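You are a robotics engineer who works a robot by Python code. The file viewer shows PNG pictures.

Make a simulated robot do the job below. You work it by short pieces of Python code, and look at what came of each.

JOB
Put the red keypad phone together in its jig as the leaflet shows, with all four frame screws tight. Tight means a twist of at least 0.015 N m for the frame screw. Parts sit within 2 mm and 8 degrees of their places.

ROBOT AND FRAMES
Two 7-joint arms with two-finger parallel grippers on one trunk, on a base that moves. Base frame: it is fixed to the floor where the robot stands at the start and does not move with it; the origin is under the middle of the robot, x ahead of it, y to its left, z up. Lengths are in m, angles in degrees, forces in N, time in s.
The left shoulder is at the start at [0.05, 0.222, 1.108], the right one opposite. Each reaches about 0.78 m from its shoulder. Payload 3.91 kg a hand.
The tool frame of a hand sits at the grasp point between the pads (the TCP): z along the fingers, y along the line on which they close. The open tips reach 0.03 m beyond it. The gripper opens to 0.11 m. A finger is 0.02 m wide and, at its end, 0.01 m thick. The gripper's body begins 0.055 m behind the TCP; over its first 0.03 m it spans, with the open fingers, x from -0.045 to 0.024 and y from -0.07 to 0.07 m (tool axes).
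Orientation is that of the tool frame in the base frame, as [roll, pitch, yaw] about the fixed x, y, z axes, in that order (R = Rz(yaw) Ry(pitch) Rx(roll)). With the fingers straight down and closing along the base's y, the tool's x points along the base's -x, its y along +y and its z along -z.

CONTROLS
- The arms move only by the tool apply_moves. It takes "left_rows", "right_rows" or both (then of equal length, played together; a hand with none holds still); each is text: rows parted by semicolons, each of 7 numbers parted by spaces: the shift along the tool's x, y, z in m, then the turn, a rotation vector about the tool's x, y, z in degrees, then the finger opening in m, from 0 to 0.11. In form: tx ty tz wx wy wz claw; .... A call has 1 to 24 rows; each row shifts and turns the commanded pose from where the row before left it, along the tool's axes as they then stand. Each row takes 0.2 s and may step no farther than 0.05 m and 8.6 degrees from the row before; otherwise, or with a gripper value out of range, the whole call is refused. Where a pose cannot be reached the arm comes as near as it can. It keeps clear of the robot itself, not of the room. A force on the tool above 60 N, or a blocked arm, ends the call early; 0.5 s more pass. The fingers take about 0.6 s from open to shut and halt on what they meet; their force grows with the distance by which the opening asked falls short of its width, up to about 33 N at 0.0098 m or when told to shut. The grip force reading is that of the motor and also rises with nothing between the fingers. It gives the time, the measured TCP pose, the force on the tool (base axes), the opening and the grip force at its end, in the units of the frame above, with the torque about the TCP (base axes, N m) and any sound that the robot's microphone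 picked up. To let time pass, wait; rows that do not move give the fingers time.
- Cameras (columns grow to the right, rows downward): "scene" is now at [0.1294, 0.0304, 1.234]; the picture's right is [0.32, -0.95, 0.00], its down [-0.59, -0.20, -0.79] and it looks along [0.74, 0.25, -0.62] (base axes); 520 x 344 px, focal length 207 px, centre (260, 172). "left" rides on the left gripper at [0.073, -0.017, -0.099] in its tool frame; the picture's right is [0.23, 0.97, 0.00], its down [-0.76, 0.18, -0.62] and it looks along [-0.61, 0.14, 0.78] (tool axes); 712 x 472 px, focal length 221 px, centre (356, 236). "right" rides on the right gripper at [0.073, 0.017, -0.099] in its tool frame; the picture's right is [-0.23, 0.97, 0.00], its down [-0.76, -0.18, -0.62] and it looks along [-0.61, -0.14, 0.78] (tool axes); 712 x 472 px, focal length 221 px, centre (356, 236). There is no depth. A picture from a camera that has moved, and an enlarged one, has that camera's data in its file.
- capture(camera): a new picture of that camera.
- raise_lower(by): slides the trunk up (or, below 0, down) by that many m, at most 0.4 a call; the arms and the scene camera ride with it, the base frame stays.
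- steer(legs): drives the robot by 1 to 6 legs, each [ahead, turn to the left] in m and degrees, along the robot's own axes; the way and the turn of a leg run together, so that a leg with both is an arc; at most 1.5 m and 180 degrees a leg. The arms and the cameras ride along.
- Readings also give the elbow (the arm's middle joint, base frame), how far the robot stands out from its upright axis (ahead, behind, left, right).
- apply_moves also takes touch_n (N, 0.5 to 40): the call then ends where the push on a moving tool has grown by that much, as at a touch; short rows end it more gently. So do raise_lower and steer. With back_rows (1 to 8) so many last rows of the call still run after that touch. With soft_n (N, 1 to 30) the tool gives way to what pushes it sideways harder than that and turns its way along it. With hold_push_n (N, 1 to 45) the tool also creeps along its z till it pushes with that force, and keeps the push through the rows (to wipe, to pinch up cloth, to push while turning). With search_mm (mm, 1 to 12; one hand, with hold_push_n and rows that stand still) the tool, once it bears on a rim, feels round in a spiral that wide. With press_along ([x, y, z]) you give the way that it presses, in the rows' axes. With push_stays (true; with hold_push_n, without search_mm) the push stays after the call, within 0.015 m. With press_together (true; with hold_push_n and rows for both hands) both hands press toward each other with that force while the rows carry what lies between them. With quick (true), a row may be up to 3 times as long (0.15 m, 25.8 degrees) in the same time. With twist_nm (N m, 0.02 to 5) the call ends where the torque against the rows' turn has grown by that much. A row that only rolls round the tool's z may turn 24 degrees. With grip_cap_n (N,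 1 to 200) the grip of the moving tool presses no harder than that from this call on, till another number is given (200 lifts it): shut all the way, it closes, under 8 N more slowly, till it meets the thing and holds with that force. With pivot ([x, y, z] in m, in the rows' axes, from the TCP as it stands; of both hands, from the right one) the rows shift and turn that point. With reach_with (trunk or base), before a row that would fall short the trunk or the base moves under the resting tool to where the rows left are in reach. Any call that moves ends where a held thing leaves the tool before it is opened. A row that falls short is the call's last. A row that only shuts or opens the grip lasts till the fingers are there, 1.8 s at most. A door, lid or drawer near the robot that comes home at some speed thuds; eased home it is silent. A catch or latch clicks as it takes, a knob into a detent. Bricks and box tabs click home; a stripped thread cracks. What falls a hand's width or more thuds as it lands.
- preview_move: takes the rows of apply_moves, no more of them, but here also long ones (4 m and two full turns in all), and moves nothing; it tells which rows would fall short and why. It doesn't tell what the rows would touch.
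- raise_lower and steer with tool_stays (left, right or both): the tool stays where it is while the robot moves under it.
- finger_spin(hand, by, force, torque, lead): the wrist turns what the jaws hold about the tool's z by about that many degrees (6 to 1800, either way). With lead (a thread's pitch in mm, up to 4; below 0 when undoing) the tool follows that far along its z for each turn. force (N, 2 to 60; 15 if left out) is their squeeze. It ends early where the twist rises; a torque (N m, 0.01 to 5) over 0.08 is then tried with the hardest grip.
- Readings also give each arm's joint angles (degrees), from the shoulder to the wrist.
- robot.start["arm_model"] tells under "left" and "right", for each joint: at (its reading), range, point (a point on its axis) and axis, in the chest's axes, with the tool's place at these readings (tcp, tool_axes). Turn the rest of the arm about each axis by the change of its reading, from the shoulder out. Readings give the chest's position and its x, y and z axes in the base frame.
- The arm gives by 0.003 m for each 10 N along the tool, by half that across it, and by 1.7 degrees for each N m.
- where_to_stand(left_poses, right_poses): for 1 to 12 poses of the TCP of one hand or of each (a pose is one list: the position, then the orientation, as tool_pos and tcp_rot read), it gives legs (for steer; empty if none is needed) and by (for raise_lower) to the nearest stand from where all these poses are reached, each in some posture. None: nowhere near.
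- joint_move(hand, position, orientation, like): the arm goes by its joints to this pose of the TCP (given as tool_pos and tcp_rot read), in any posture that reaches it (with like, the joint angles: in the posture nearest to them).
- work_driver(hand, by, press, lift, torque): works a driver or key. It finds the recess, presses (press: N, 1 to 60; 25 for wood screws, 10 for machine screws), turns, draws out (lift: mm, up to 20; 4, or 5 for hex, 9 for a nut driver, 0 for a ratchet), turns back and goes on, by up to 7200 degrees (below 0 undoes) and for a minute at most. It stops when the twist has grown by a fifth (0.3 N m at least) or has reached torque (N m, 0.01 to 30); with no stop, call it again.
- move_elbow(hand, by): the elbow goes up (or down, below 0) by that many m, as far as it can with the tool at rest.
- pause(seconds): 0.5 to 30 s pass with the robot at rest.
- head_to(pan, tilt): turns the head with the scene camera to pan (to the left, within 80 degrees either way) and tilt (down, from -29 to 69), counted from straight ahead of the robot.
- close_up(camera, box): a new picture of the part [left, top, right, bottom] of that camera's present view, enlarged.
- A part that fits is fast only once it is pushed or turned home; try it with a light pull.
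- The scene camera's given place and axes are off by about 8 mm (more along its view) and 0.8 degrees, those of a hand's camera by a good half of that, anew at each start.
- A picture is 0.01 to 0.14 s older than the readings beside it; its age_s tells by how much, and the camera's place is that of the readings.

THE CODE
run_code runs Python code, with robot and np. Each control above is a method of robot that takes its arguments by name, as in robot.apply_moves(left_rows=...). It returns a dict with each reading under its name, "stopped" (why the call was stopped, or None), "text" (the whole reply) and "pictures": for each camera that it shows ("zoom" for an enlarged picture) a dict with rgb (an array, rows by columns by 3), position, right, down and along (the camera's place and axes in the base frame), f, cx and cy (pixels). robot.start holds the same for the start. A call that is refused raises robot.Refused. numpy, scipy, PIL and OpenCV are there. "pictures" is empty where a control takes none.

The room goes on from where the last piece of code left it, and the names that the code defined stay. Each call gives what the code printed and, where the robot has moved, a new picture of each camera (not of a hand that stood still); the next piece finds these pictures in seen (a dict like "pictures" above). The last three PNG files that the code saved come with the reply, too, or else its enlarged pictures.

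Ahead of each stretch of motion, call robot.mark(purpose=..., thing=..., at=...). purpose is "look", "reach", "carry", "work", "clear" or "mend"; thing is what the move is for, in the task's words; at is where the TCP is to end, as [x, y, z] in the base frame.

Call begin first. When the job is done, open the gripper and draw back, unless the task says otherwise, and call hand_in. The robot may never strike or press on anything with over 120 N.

Request:
begin()

```text
The code runs in /workdir/runs/start0.
t: 0.0
left_tool_pos: [0.417, 0.3373, 1.1226]
left_tcp_rot: [-180.0, 0.0, -179.9]
left_wrist_force: [-0.2, -0.3, 0.3]
left_torque: [0.0, 0.0, -0.02]
left_grip_width: 0.1099
left_grip_force: 0.0
left_joint angles: [-24.7, 130.5, 36.6, 91.9, 126.4, -93.2, 24.4]
left_elbow: [0.1495, 0.4402, 1.2825]
right_tool_pos: [0.3923, -0.0991, 1.1483]
right_tcp_rot: [180.0, 0.0, 180.0]
right_wrist_force: [0.1, -0.3, 0.3]
right_torque: [0.01, -0.01, 0.01]
right_grip_width: 0.11
right_grip_force: 0.1
right_joint angles: [110.4, 27.3, -71.7, 93.7, -68.0, 115.2, -105.7]
right_elbow: [0.305, -0.3438, 1.2102]
trunk travel left (down, up): [-0.35, 0.132]
robot x, y, heading: [0.0004, 0.0017, 0.1]
stands out: [0.462, 0.293, 0.513, 0.41]
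chest position: [0.0012, 0.0002, 1.1086]
chest axes: [[1.0, 0.0, 0.0], [0.0, 1.0, 0.0], [0.0, 0.0, 1.0]]
head pan, tilt: [18.8, 38.2]
at 0 s; pictures: scene, right, left
```

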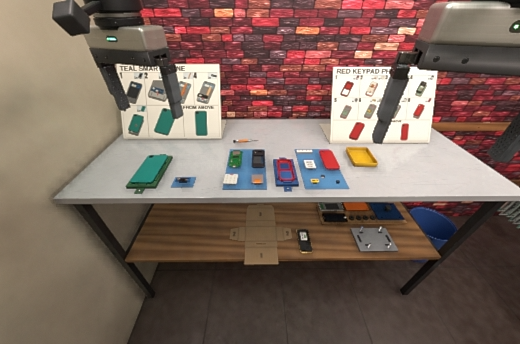

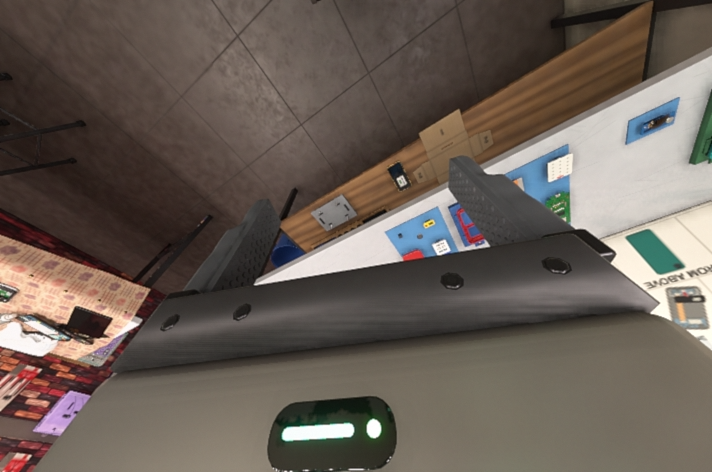

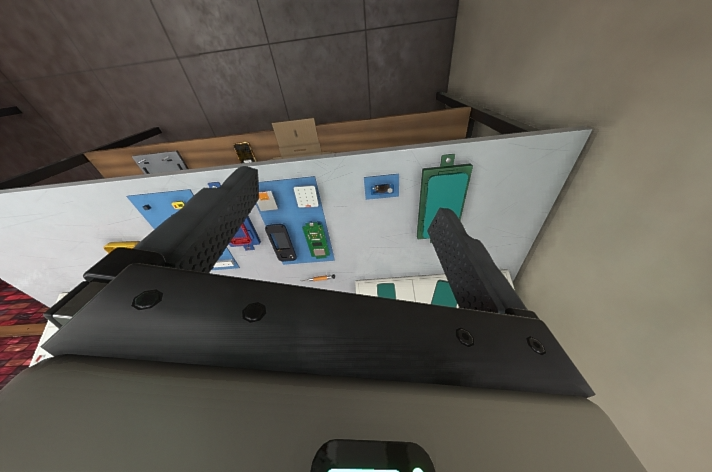

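```python
from PIL import Image
import numpy as np
def sv(r,name,key='zoom'):
    p=r['pictures'][key] if 'pictures' in r else r
    Image.fromarray(np.asarray(p['rgb']).astype(np.uint8)).save(name)
    return p
r=robot.close_up(camera='scene',box=[325,60,440,150]); p=sv(r,'a.png'); print(r['text']); print({k:v for k,v in p.items() if k!='rgb'}, p['rgb'].shape)
r=robot.close_up(camera='scene',box=[215,130,305,200]); p=sv(r,'b.png')
r=robot.close_up(camera='scene',box=[290,135,385,200]); p=sv(r,'c.png')
print(robot.start.keys())
print(robot.start['arm_model'])
```

```text
3.82 times; it has an f, cx and cy of its own
{'position': array([0.1294, 0.0304, 1.234 ]), 'right': array([ 0.3216, -0.9469,  0.    ]), 'down': array([-0.586 , -0.1991, -0.7854]), 'along': array([ 0.7437,  0.2526, -0.6189]), 'f': 792.0, 'cx': -208.2, 'cy': 428.1, 'age_s': 0.03} (344, 520, 3)
dict_keys(['stopped', 'text', 't', 'left_tool_pos', 'left_tcp_rot', 'left_wrist_force', 'left_torque', 'left_grip_width', 'left_grip_force', 'left_joint angles', 'left_elbow', 'right_tool_pos', 'right_tcp_rot', 'right_wrist_force', 'right_torque', 'right_grip_width', 'right_grip_force', 'right_joint angles', 'right_elbow', 'trunk travel left (down, up)', 'robot x, y, heading', 'stands out', 'chest position', 'chest axes', 'head pan, tilt', 'pictures', 'arm_model'])
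{'left': {'at': [-24.74, 130.52, 36.64, 91.86, 126.37, -93.25, 24.41], 'range': [[-66.0, 170.0], [-23.0, 147.0], [-147.0, 147.0], [2.0, 144.0], [-164.0, 164.0], [-115.0, 115.0], [-172.0, 172.0]], 'point': [[0.05, 0.1578, 0.0], [0.05, 0.2222, 0.0], [0.0743, 0.2901, 0.0527], [0.1493, 0.4407, 0.1771], [0.2391, 0.4177, 0.1942], [0.4172, 0.3369, 0.2054], [0.4172, 0.3369, 0.1504]], 'axis': [[0.0, -1.0, 0.0], [0.9082, 0.0, -0.4185], [-0.2719, -0.7602, -0.5901], [0.2867, 0.5214, -0.8038], [-0.9093, 0.4122, -0.0569], [-0.4128, -0.9108, -0.0002], [-0.0003, 0.0, 1.0]], 'slides': [False, False, False, False, False, False, False], 'tcp': [0.4173, 0.337, 0.0154], 'tool_axes': [[-1.0, -0.0004, -0.0003], [-0.0004, 1.0, 0.0], [0.0003, 0.0, -1.0]]}, 'right': {'at': [110.43, 27.35, -71.71, 93.71, -68.04, 115.16, -105.66], 'range': [[-66.0, 170.0], [-23.0, 147.0], [-147.0, 147.0], [2.0, 144.0], [-164.0, 164.0], [-115.0, 115.0], [-172.0, 172.0]], 'point': [[0.05, -0.1578, 0.0], [0.05, -0.2222, 0.0], [0.1243, -0.2633, 0.0277], [0.3037, -0.3421, 0.1012], [0.3433, -0.2699, 0.1471], [0.3912, -0.0992, 0.2304], [0.3912, -0.0992, 0.1754]], 'axis': [[0.0, -1.0, 0.0], [0.349, 0.0, -0.9371], [0.8324, -0.4594, 0.31], [-0.4665, -0.2787, 0.8395], [0.2447, 0.8714, 0.4253], [-0.9628, 0.2703, 0.0001], [-0.0001, 0.0002, -1.0]], 'slides': [False, False, False, False, False, False, False], 'tcp': [0.3912, -0.0992, 0.0404], 'tool_axes': [[-1.0, 0.0003, 0.0001], [0.0003, 1.0, 0.0002], [-0.0001, 0.0002, -1.0]]}}
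at 0 s; pictures: a.png, b.png, c.png
```

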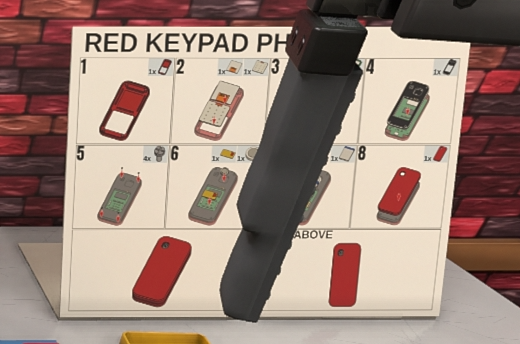

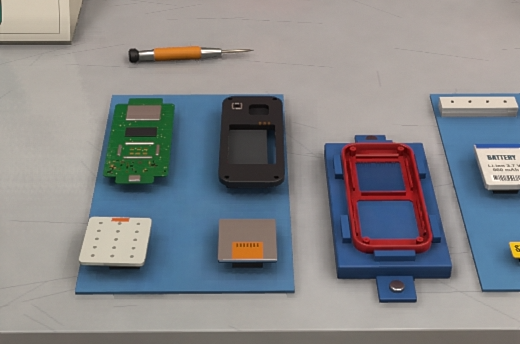

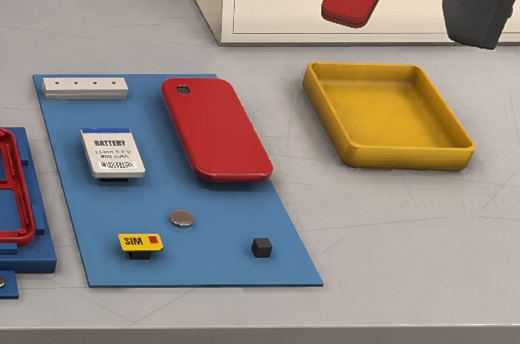

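```python
def zoom(cam,box,name=None,up=2):
    r=robot.close_up(camera=cam,box=box); p=r['pictures']['zoom']
    if name:
        im=Image.fromarray(np.asarray(p['rgb']).astype(np.uint8))
        if up!=1: im=im.resize((im.width*up,im.height*up),Image.LANCZOS)
        im.save(name)
    return p
p=zoom('scene',[332,70,392,110],'a.png'); print(p['f'])
p=zoom('scene',[380,70,440,110],'b.png')
p=zoom('scene',[332,94,392,134],'c.png')
```

```text
1781.9
at 0 s; pictures: a.png, b.png, c.png
```

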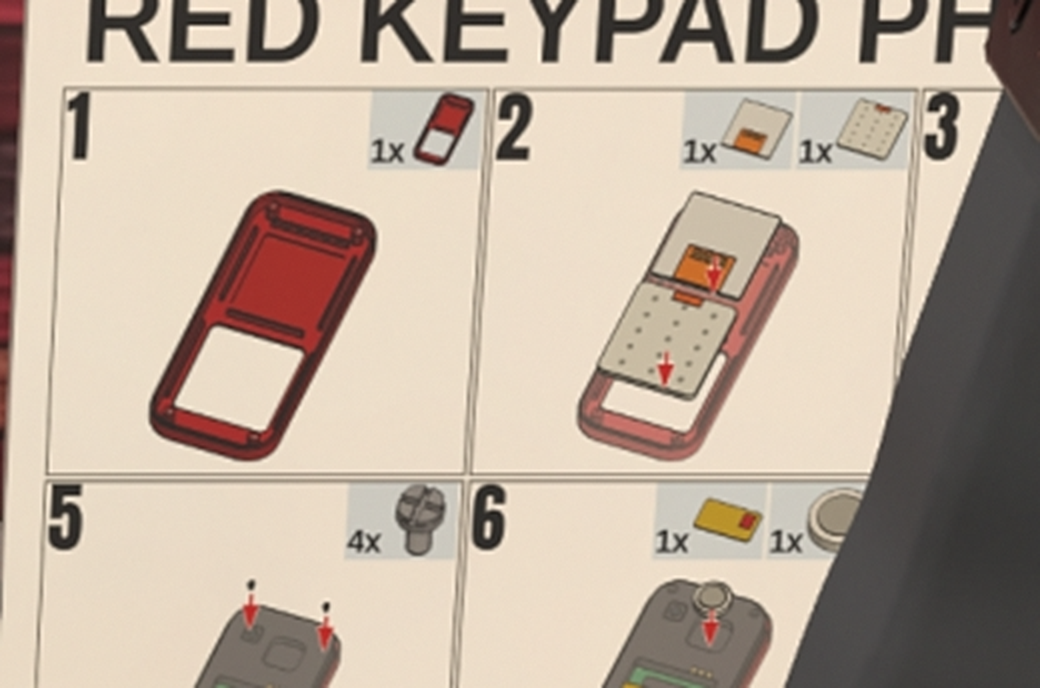

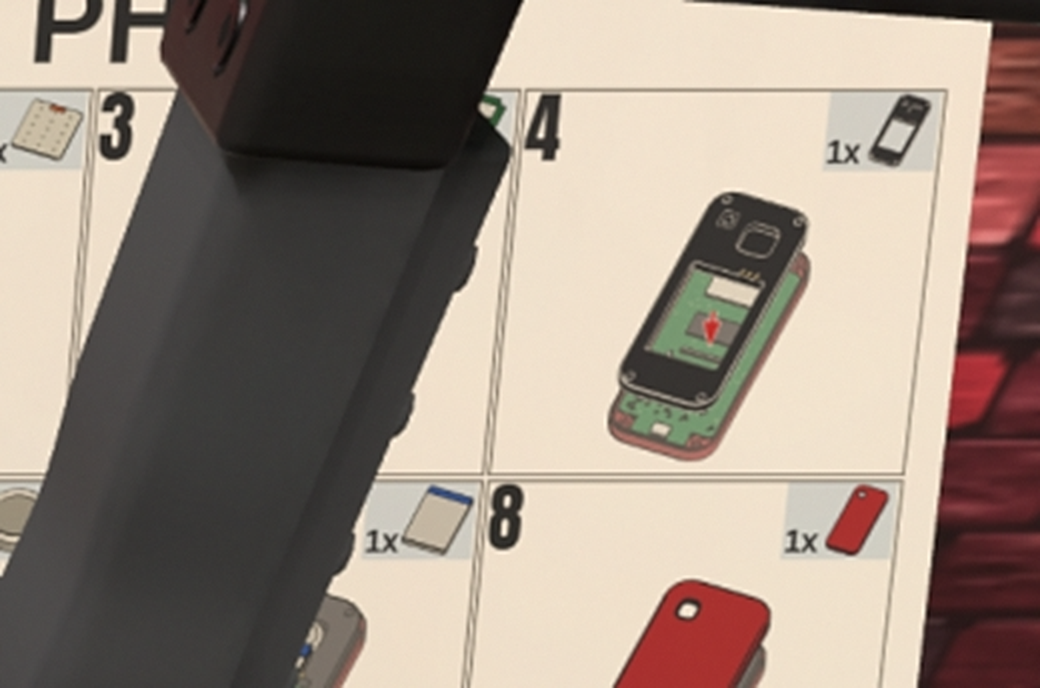

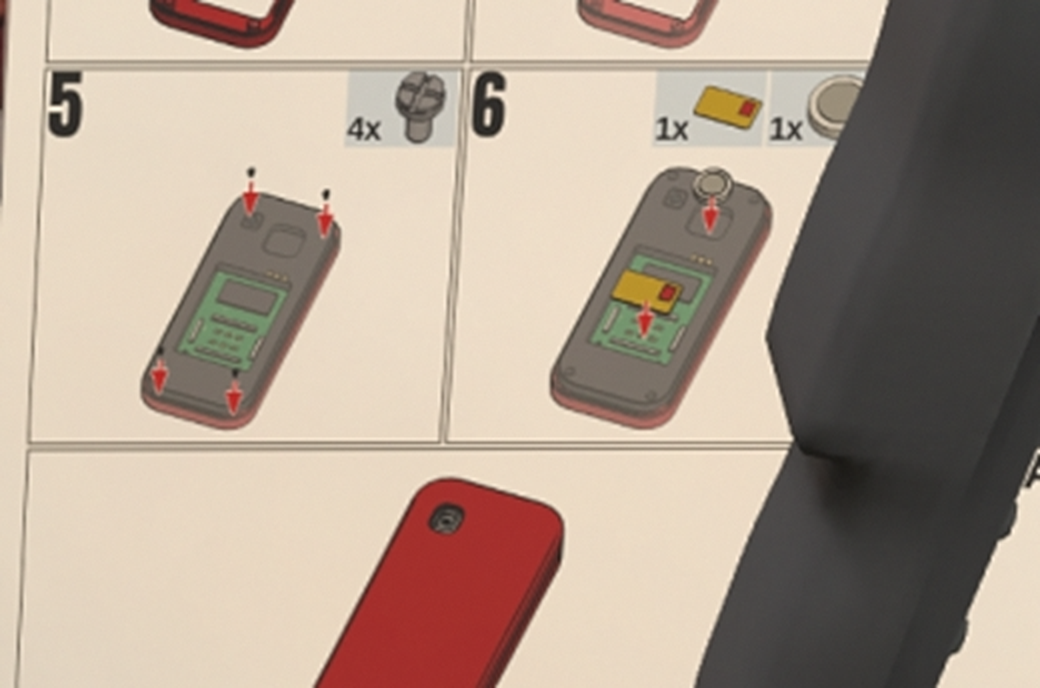

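```python
p=zoom('scene',[218,145,272,193],'a.png'); 
p=zoom('scene',[262,148,316,196],'b.png')
p=zoom('scene',[292,145,352,193],'c.png')
```

```text
at 0 s; pictures: a.png, b.png, c.png
```

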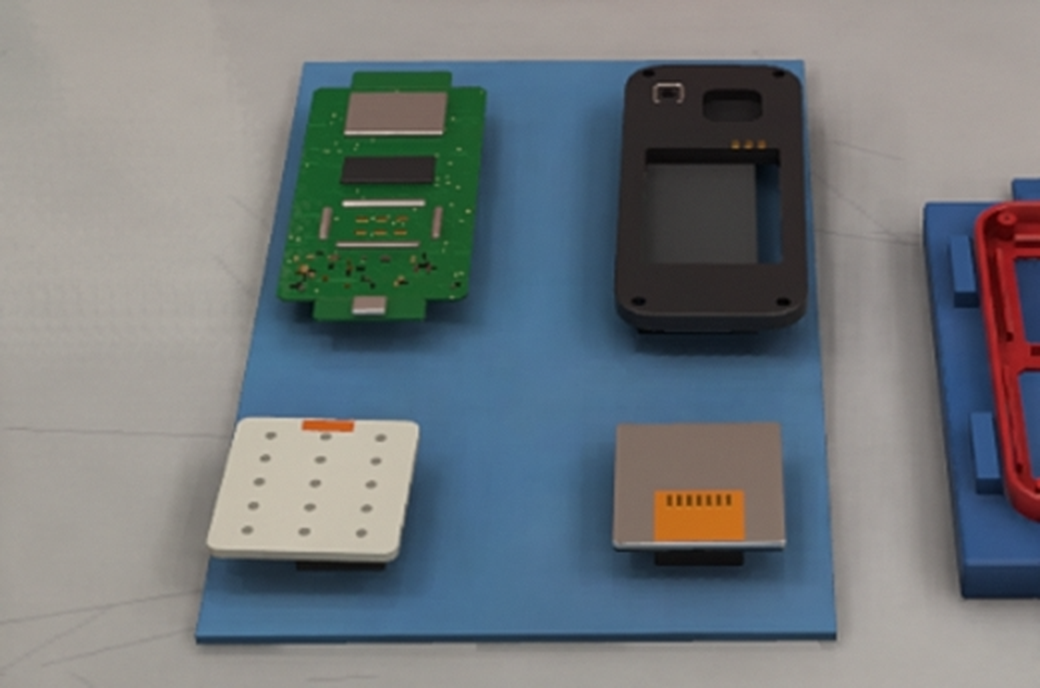

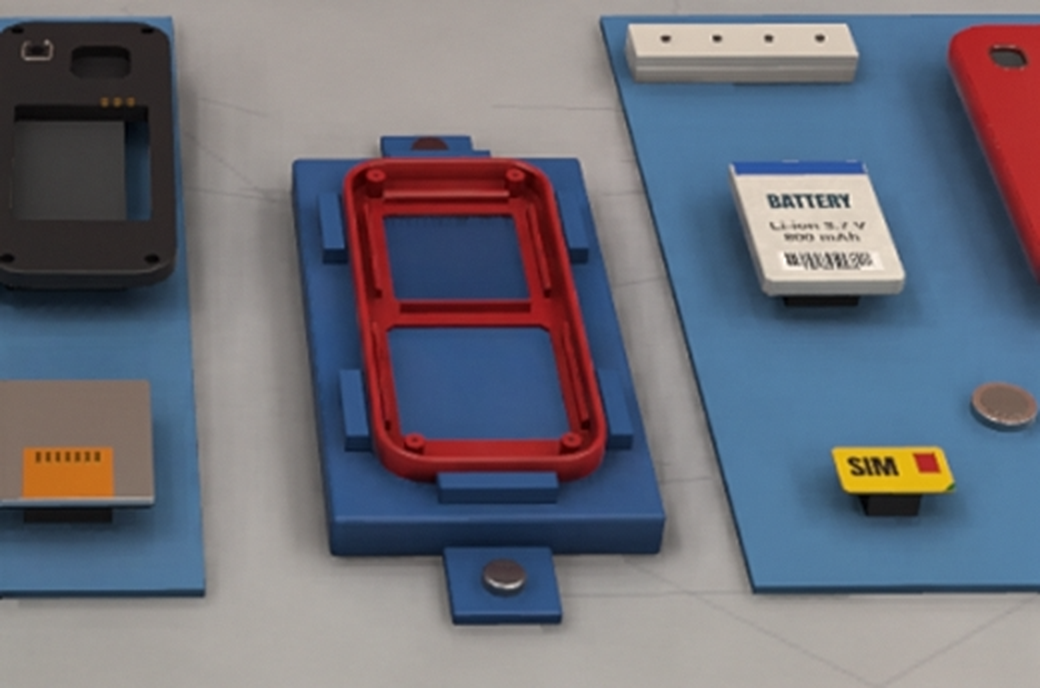

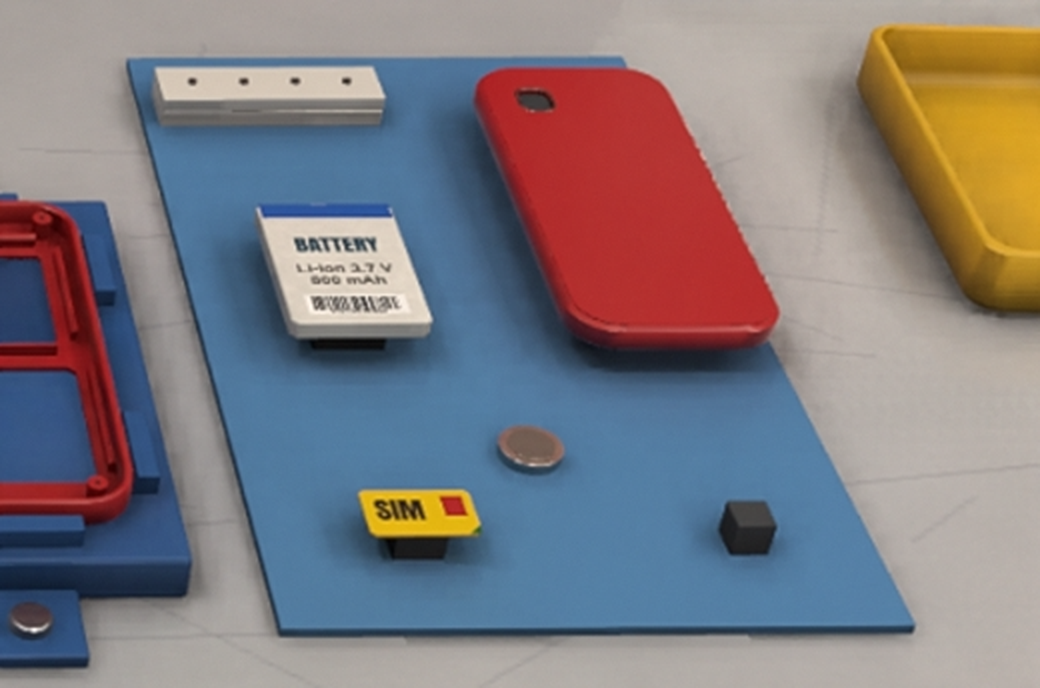

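```python
p=zoom('left',[250,170,350,290],'a.png'); print({k:v for k,v in p.items() if k!='rgb'})
p=zoom('right',[380,170,500,270],'b.png')
p=zoom('scene',[228,128,268,154],'c.png')
```

```text
{'position': array([0.3441, 0.32  , 1.2224]), 'right': array([-2.276e-01,  9.738e-01,  7.000e-04]), 'down': array([0.7613, 0.1776, 0.6236]), 'along': array([ 0.6071,  0.1424, -0.7817]), 'f': 870.9, 'cx': 576.3, 'cy': 259.6, 'age_s': 0.016}
at 0 s; pictures: a.png, b.png, c.png
```

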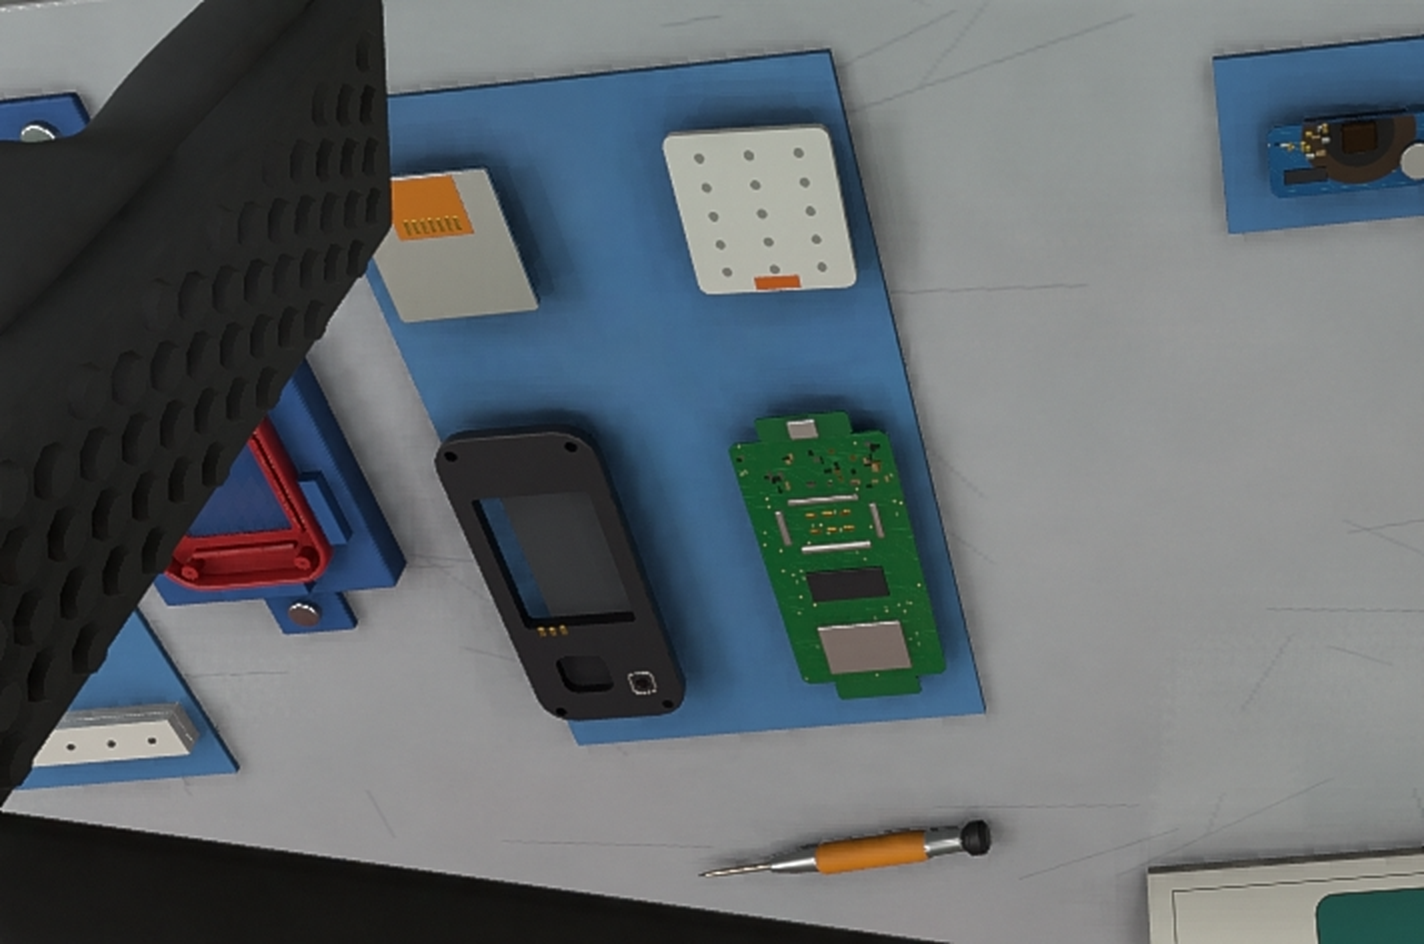

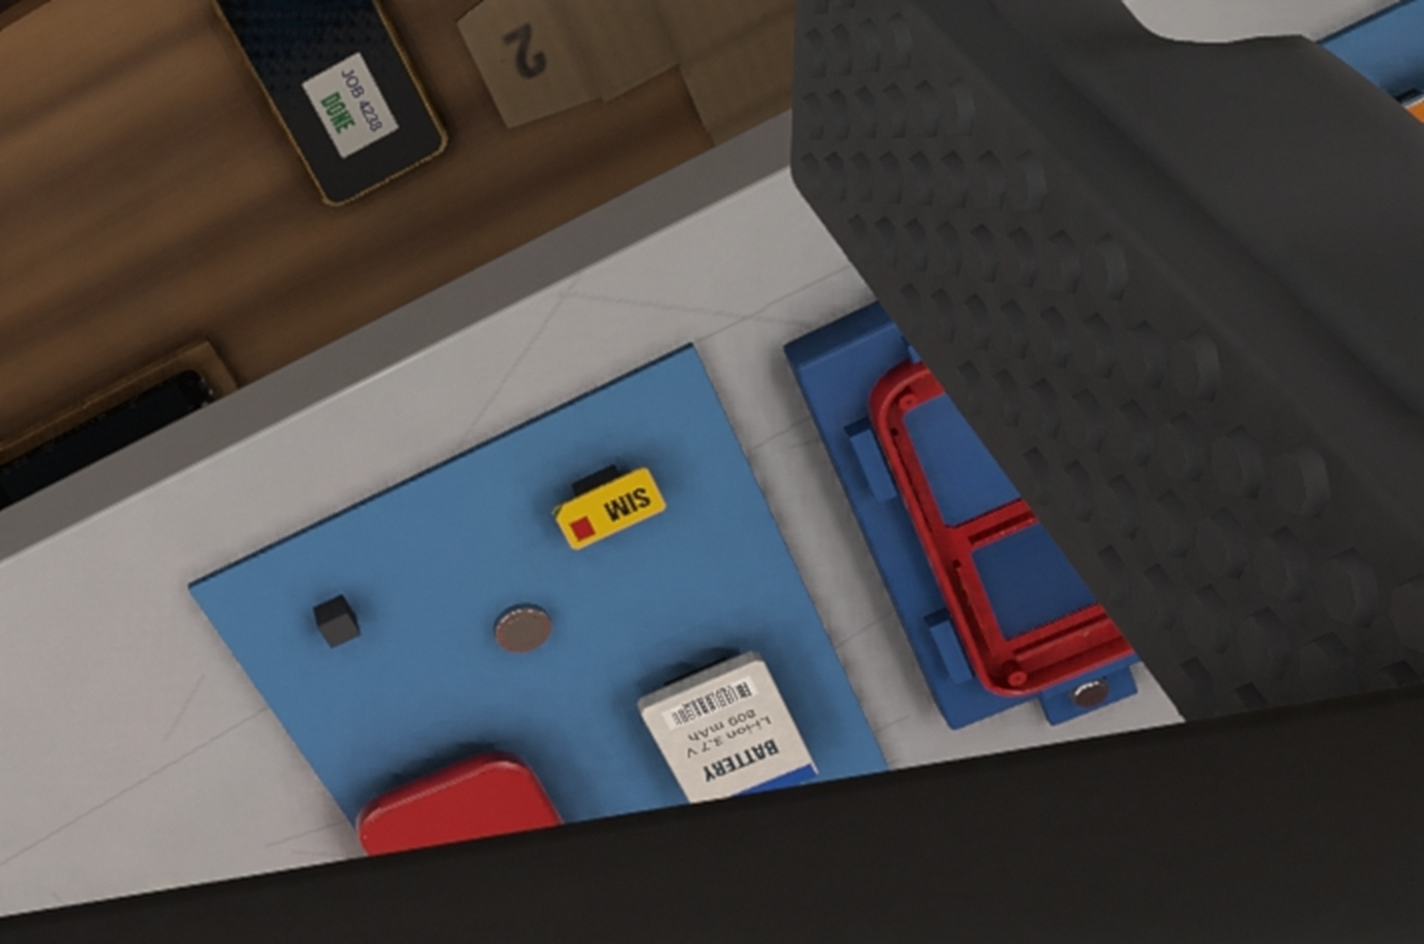

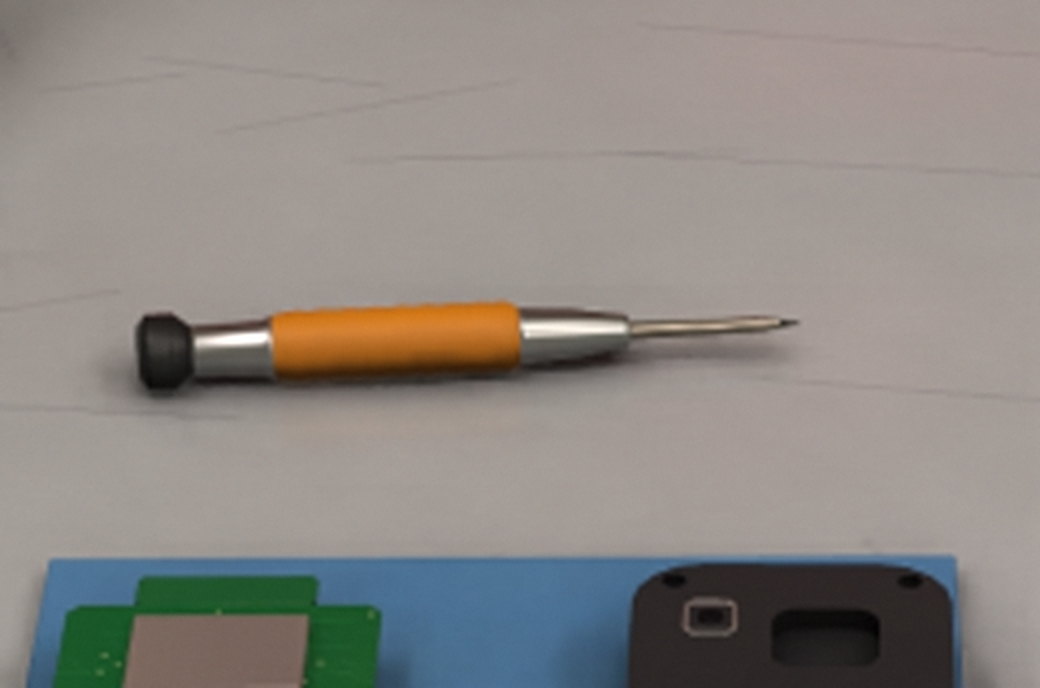

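```python
import cv2, pickle
from scipy.spatial.transform import Rotation as Rot
from scipy.optimize import least_squares
np.set_printoptions(precision=4,suppress=True,linewidth=160)
def ray(p,u,v):
    d=np.array(p['along'])+np.array(p['right'])*(u-p['cx'])/p['f']+np.array(p['down'])*(v-p['cy'])/p['f']
    return np.array(p['position']),d/np.linalg.norm(d)
def onz(p,u,v,z):
    o,d=ray(p,u,v); return o+d*(z-o[2])/d[2]
def proj(p,X):
    X=np.asarray(X,float); d=X-np.array(p['position']); z=d@np.array(p['along'])
    return np.stack([p['cx']+p['f']*(d@np.array(p['right']))/z, p['cy']+p['f']*(d@np.array(p['down']))/z],-1)
def tri(rs):
    A=np.zeros((3,3));b=np.zeros(3)
    for o,d in rs:
        M=np.eye(3)-np.outer(d,d);A+=M;b+=M@o
    X=np.linalg.solve(A,b)
    return X,[np.linalg.norm(np.cross(X-o,d)) for o,d in rs]
p=zoom('scene',[300,190,440,280],'a.png')
p=zoom('scene',[110,55,240,200],'b.png')
ps=zoom('scene',[218,145,272,193]); pl=zoom('left',[250,170,350,290])
# mat corners
for (a,b) in [((304,62),(985,712)),((804,60),(578,744)),((196,636),(831,51)),((648,73),(667,704)),((779,73),(561,712)),((638,301),(571,447)),((784,302),(450,456))]:
    print(tri([ray(ps,a[0]/2,a[1]/2),ray(pl,b[0]/2,b[1]/2)]))
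```

```text
(array([0.7532, 0.3625, 0.8047]), [np.float64(0.00691173146604181), np.float64(0.006911731466041917)])
(array([0.7936, 0.232 , 0.8089]), [np.float64(0.007571683627710397), np.float64(0.007571683627710726)])
(array([0.5352, 0.2853, 0.8036]), [np.float64(0.005219858840743681), np.float64(0.005219858840743648)])
(array([0.7537, 0.2621, 0.8224]), [np.float64(0.007678031327138938), np.float64(0.00767803132713896)])
(array([0.7643, 0.2295, 0.8229]), [np.float64(0.0077504302598909005), np.float64(0.007750430259890976)])
(array([0.6589, 0.2297, 0.8216]), [np.float64(0.007275157438128361), np.float64(0.007275157438128315)])
(array([0.6688, 0.1969, 0.8225]), [np.float64(0.007473650857646503), np.float64(0.007473650857646491)])
at 0 s; pictures: a.png, b.png
```

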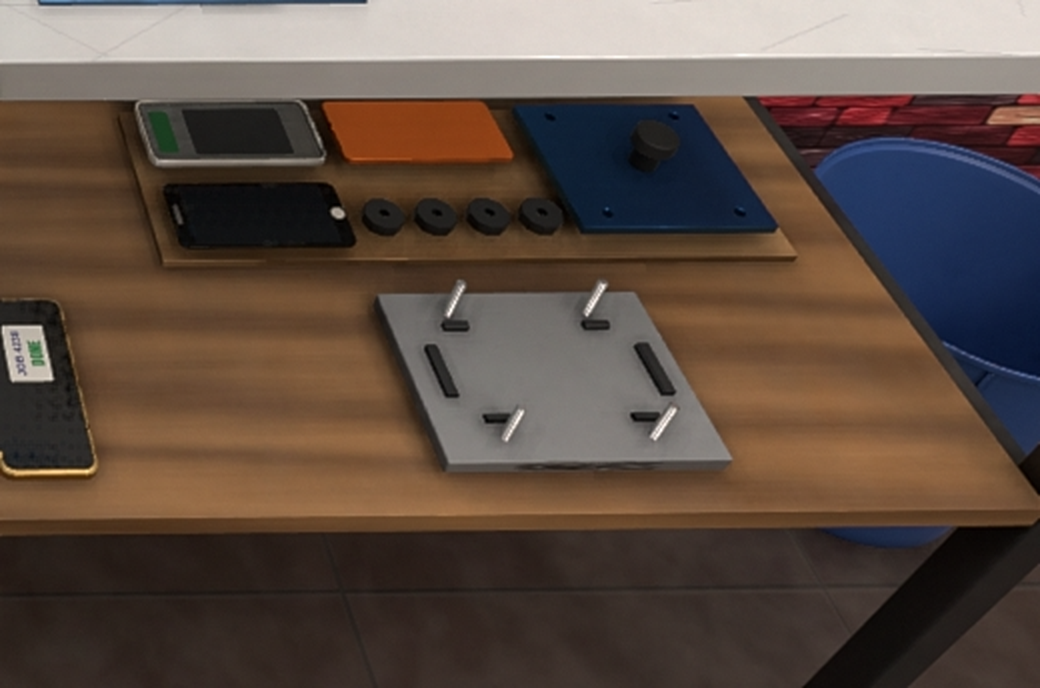

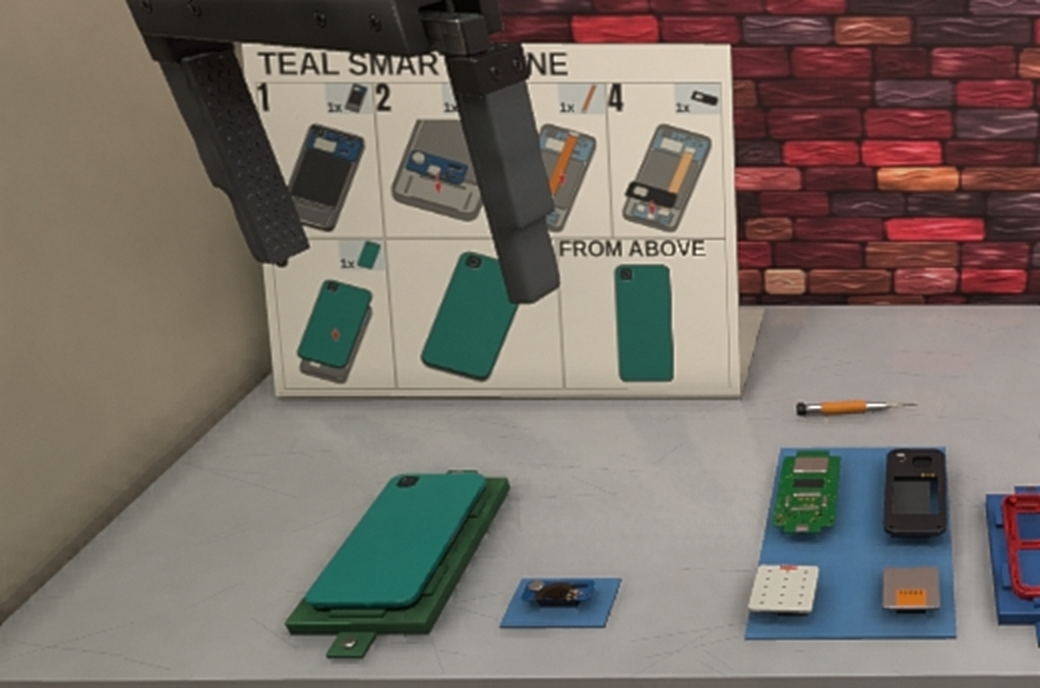

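```python
S0=robot.start['pictures']['scene']
zt=0.80
pts={'FL':(55,198),'FR':(519,195),'BL':(123,139),'jig':(286,172),'disp':(257,178),'keypad':(231,178),'board':(236,158),'frame':(258,158),'drv':(245,141),'scr':(303,151),'batt':(309,164),'cover':(328,159),'sim':(315,181),'coin':(324,177),'leafL':(124,139),'leafL2':(221,139),'leafR':(331,143),'leafR2':(431,143)}
a=np.radians(18.8);Rt=np.array([[np.cos(a),np.sin(a),0],[-np.sin(a),np.cos(a),0],[0,0,1]])
for k,(u,v) in pts.items():
    X=onz(S0,u,v,zt+(0.015 if k not in('FL','FR','BL') and 'leaf' not in k else 0)); print(k,X,Rt@X)
# wall foot & shelf
for k,(u,v,z) in {'wallfoot':(160,262,0),'wallfoot2':(124,343,0),'legL':(151,297,0),'legR':(405,294,0)}.items():
    X=onz(S0,u,v,z);print(k,X,Rt@X)
p=zoom('scene',[40,180,280,215],'a.png',1)
print(robot.start['text'])
```

```text
FL [0.3423 0.7348 0.8   ] [0.5609 0.5853 0.8   ]
FR [ 0.7936 -0.5554  0.8   ] [ 0.5723 -0.7816  0.8   ]
BL [0.6782 0.8305 0.8   ] [0.9096 0.5677 0.8   ]
jig [0.6602 0.121  0.815 ] [ 0.664  -0.0982  0.815 ]
disp [0.6009 0.2005 0.815 ] [ 0.6335 -0.0038  0.815 ]
keypad [0.5746 0.2781 0.815 ] [0.6335 0.0781 0.815 ]
board [0.6818 0.3086 0.815 ] [0.7449 0.0724 0.815 ]
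frame [0.7071 0.2342 0.815 ] [ 0.7449 -0.0062  0.815 ]
drv [0.8047 0.3237 0.815 ] [0.8661 0.0471 0.815 ]
scr [0.8052 0.0897 0.815 ] [ 0.7911 -0.1746  0.815 ]
batt [0.7291 0.0563 0.815 ] [ 0.7083 -0.1817  0.815 ]
cover [ 0.7811 -0.0032  0.815 ] [ 0.7384 -0.2548  0.815 ]
sim [0.645  0.0257 0.815 ] [ 0.6189 -0.1836  0.815 ]
coin [0.6739 0.001  0.815 ] [ 0.6383 -0.2162  0.815 ]
leafL [0.6795 0.8265 0.8   ] [0.9096 0.5634 0.8   ]
leafL2 [0.8118 0.4369 0.8   ] [0.9093 0.152  0.8   ]
leafR [ 0.9275 -0.0071  0.8   ] [ 0.8757 -0.3056  0.8   ]
leafR2 [ 1.0598 -0.3968  0.8   ] [ 0.8754 -0.7172  0.8   ]
wallfoot [0.5586 0.8313 0.    ] [0.7967 0.6069 0.    ]
wallfoot2 [0.1771 0.7217 0.    ] [0.4002 0.6261 0.    ]
legL [0.379  0.7425 0.    ] [0.598  0.5808 0.    ]
legR [ 0.8412 -0.5713  0.    ] [ 0.6122 -0.8119  0.    ]
t: 0.0
left_tool_pos: [0.417, 0.3373, 1.1226]
left_tcp_rot: [-180.0, 0.0, -179.9]
left_wrist_force: [-0.2, -0.3, 0.3]
left_torque: [0.0, 0.0, -0.02]
left_grip_width: 0.1099
left_grip_force: 0.0
left_joint angles: [-24.7, 130.5, 36.6, 91.9, 126.4, -93.2, 24.4]
left_elbow: [0.1495, 0.4402, 1.2825]
right_tool_pos: [0.3923, -0.0991, 1.1483]
right_tcp_rot: [180.0, 0.0, 180.0]
right_wrist_force: [0.1, -0.3, 0.3]
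right_torque: [0.01, -0.01, 0.01]
right_grip_width: 0.11
right_grip_force: 0.1
right_joint angles: [110.4, 27.3, -71.7, 93.7, -68.0, 115.2, -105.7]
right_elbow: [0.305, -0.3438, 1.2102]
trunk travel left (down, up): [-0.35, 0.132]
robot x, y, heading: [0.0004, 0.0017, 0.1]
stands out: [0.462, 0.293, 0.513, 0.41]
chest position: [0.0012, 0.0002, 1.1086]
chest axes: [[1.0, 0.0, 0.0], [0.0, 1.0, 0.0], [0.0, 0.0, 1.0]]
head pan, tilt: [18.8, 38.2]
at 0 s; pictures: a.png
```

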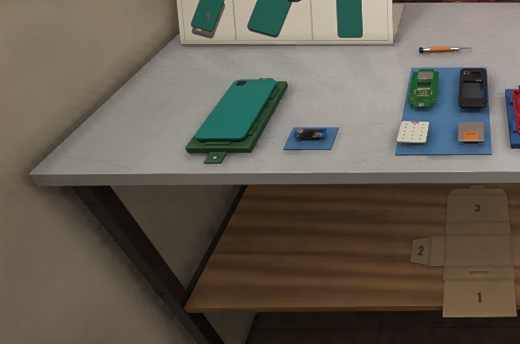

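```python
import time
ST={}
def upd(r):
    for k,v in r.items():
        if k not in('pictures',): ST[k]=v
    return r
upd(robot.start)
robot.mark(purpose='reach',thing='the jig and parts on the table',at=[0.585,0.505,1.123])
r=upd(robot.steer(legs=[[0.30,19.0]])); print(r['text'])
robot.mark(purpose='look',thing='the jig and the leaflet',at=list(map(float,r['left_tool_pos'])))
r=upd(robot.head_to(pan=-8,tilt=48)); print(r['text'])
```

```text
t: 6.5
left_tool_pos: [0.5709, 0.4924, 1.1245]
left_tcp_rot: [179.9, -0.1, -162.2]
left_wrist_force: [-0.4, -0.6, -0.5]
left_torque: [0.02, 0.09, 0.0]
left_grip_width: 0.1099
left_grip_force: 0.0
left_joint angles: [-24.8, 130.6, 36.7, 91.8, 126.4, -93.3, 24.4]
left_elbow: [0.2855, 0.5093, 1.2837]
right_tool_pos: [0.6791, 0.0669, 1.1482]
right_tcp_rot: [179.9, 0.0, -162.4]
right_wrist_force: [0.3, 0.0, -0.7]
right_torque: [0.01, 0.02, -0.02]
right_grip_width: 0.11
right_grip_force: 0.2
right_joint angles: [110.4, 27.3, -71.7, 93.7, -68.0, 115.2, -105.7]
right_elbow: [0.6719, -0.1911, 1.2077]
trunk travel left (down, up): [-0.35, 0.132]
robot x, y, heading: [0.2755, 0.0435, 17.7]
stands out: [0.463, 0.293, 0.513, 0.41]
chest position: [0.276, 0.0439, 1.1078]
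chest axes: [[0.9523, 0.3051, 0.0], [-0.3051, 0.9523, 0.0], [0.0, 0.0, 1.0]]
head pan, tilt: [18.8, 38.2]
stops so far: 1
stopped in leg 1: the robot was blocked (the scanner: something stands in the base's way); the commanded pose is now the measured one
t: 7.8
left_tool_pos: [0.5709, 0.4924, 1.1245]
left_tcp_rot: [179.9, -0.1, -162.2]
left_wrist_force: [0.3, 0.1, -0.3]
left_torque: [0.03, -0.04, -0.02]
left_grip_width: 0.1099
left_grip_force: 0.0
left_joint angles: [-24.8, 130.6, 36.7, 91.8, 126.4, -93.3, 24.4]
left_elbow: [0.2855, 0.5093, 1.2837]
right_tool_pos: [0.6791, 0.0669, 1.1482]
right_tcp_rot: [179.9, 0.0, -162.4]
right_wrist_force: [-0.7, 0.1, -0.5]
right_torque: [0.0, 0.02, -0.02]
right_grip_width: 0.11
right_grip_force: 0.0
right_joint angles: [110.4, 27.3, -71.7, 93.7, -68.0, 115.2, -105.7]
right_elbow: [0.6719, -0.1911, 1.2077]
trunk travel left (down, up): [-0.35, 0.132]
robot x, y, heading: [0.2755, 0.0435, 17.7]
stands out: [0.463, 0.293, 0.513, 0.41]
chest position: [0.276, 0.0439, 1.1078]
chest axes: [[0.9523, 0.3051, 0.0], [-0.3051, 0.9523, 0.0], [0.0, 0.0, 1.0]]
head pan, tilt: [-8.0, 48.0]
stops so far: 1
at 8 s; pictures: scene, right, left
```

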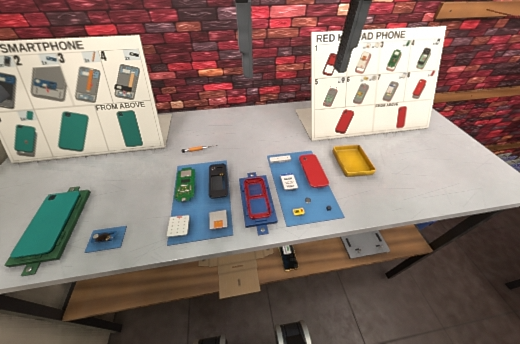

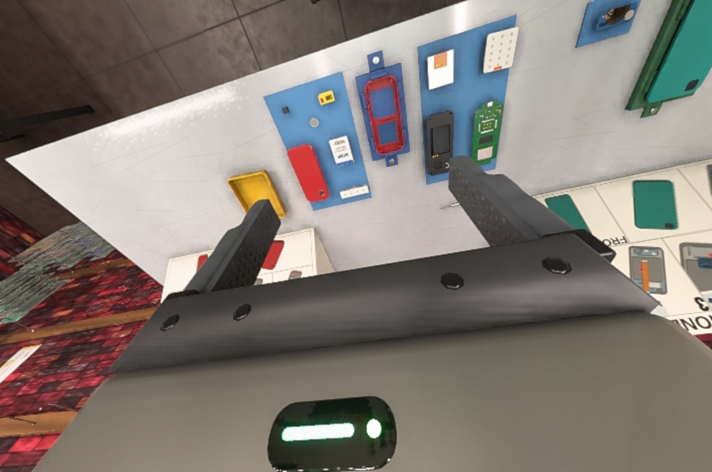

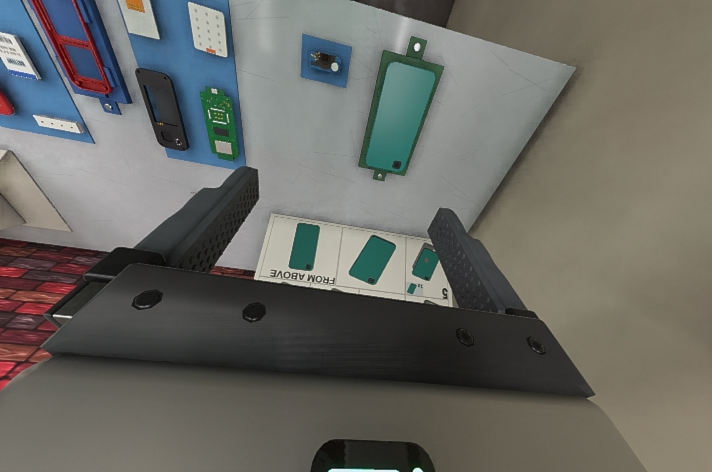

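```python
p=zoom('scene',[352,38,444,99],'a.png')
p=zoom('scene',[340,66,412,114],'b.png')
p=zoom('scene',[376,38,444,78],'c.png')
```

```text
at 8 s; pictures: a.png, b.png, c.png
```

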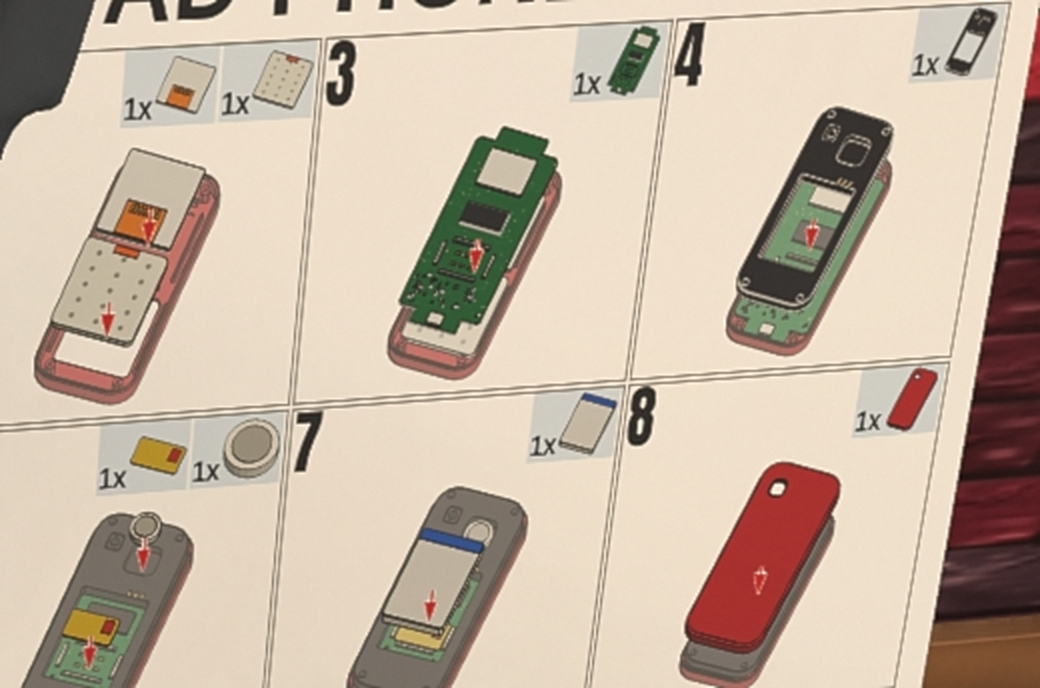

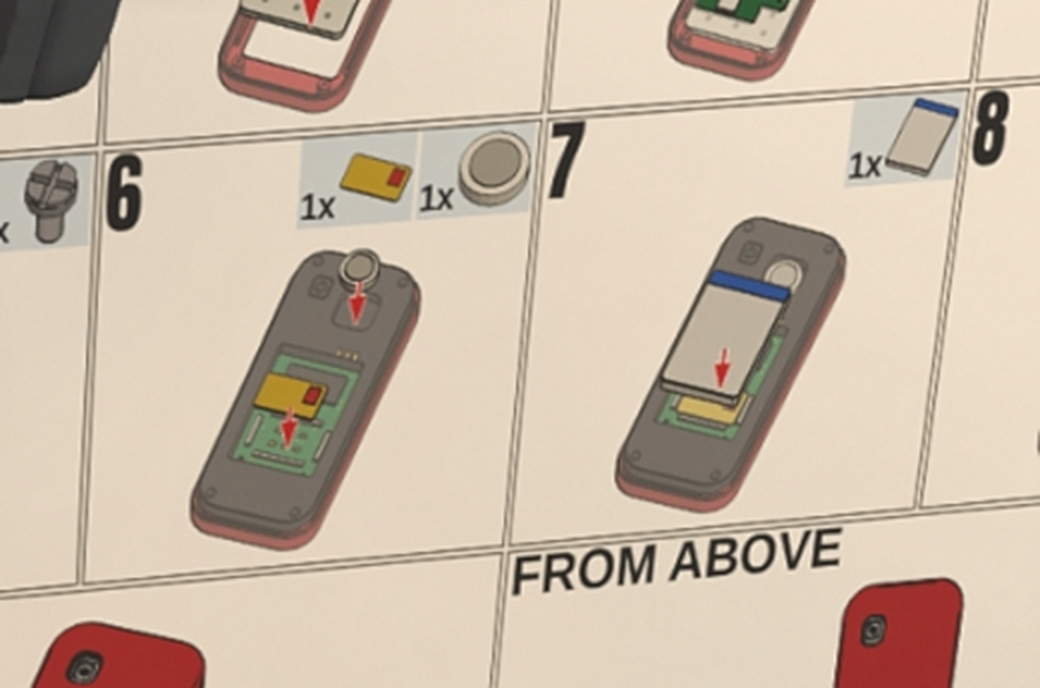

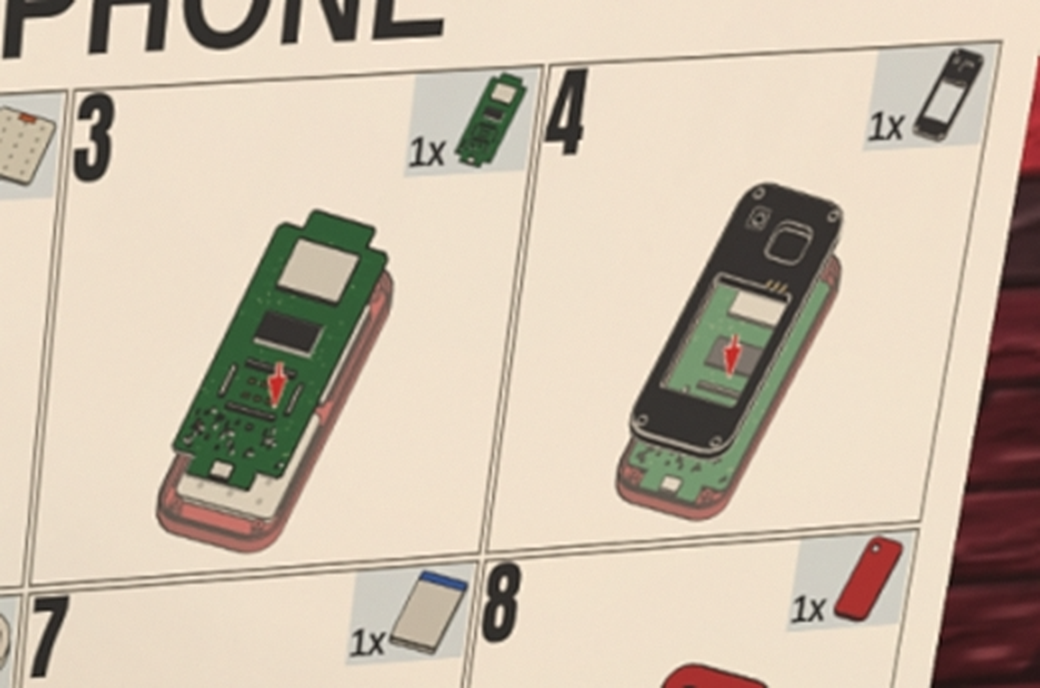

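```python
import os
V={}
def tool_T(h,st=None):
    st=st or ST
    T=np.eye(4);T[:3,:3]=Rot.from_euler('xyz',st[h+'_tcp_rot'],degrees=True).as_matrix();T[:3,3]=st[h+'_tool_pos'];return T
def mosaic(name,cam,box,s=6):
    W,H=(520,344) if cam=='scene' else (712,472); f0=207. if cam=='scene' else 221.
    l,t,r_,b=box
    tw,th=int(W/s),int(H/s)
    out=np.zeros(((b-t)*s,(r_-l)*s,3),np.uint8)
    nx=max(1,int(np.ceil((r_-l)/(tw-2))));ny=max(1,int(np.ceil((b-t)/(th-2))))
    base=robot.capture(camera=cam)['pictures'][cam]
    F=base['f']*s;CX=(base['cx']-l)*s;CY=(base['cy']-t)*s
    for j in range(ny):
        for i in range(nx):
            x0=min(max(l+i*(tw-2)-1,0),W-W/s);y0=min(max(t+j*(th-2)-1,0),H-H/s)
            p=robot.close_up(camera=cam,box=[x0,y0,x0+W/s,y0+H/s])['pictures']['zoom']
            k=F/p['f']
            # continuous pixel coordinates (pixel centre = index+0.5)
            M=np.array([[k,0,CX-k*p['cx']+0.5*k-0.5],[0,k,CY-k*p['cy']+0.5*k-0.5]])
            w=cv2.warpAffine(np.asarray(p['rgb']).astype(np.uint8),M,(out.shape[1],out.shape[0]),flags=cv2.INTER_CUBIC)
            m=np.zeros((H,W),np.uint8);m[2:-2,2:-2]=1
            m=cv2.warpAffine(m,M,(out.shape[1],out.shape[0]),flags=cv2.INTER_NEAREST)>0
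            out[m]=w[m]
    v={k:np.array(base[k],float) for k in('position','right','down','along')}
    v.update(f=F,cx=CX,cy=CY,rgb=out,cam=cam,st=dict(ST),name=name,box=box)
    V[name]=v
    Image.fromarray(out).save(name+'.png')
    return v
t0=time.time()
v=mosaic('R1','right',[255,10,525,215]);print(time.time()-t0,v['rgb'].shape,v['f'])
v=mosaic('L1','left',[0,0,260,175]);print(time.time()-t0)
v=mosaic('S1','scene',[160,135,350,250]);print(time.time()-t0)
```

```text
10.22391676902771 (1230, 1620, 3) 1328.4
19.660117864608765
25.281105756759644
at 8 s; pictures: R1.png, L1.png, S1.png
```

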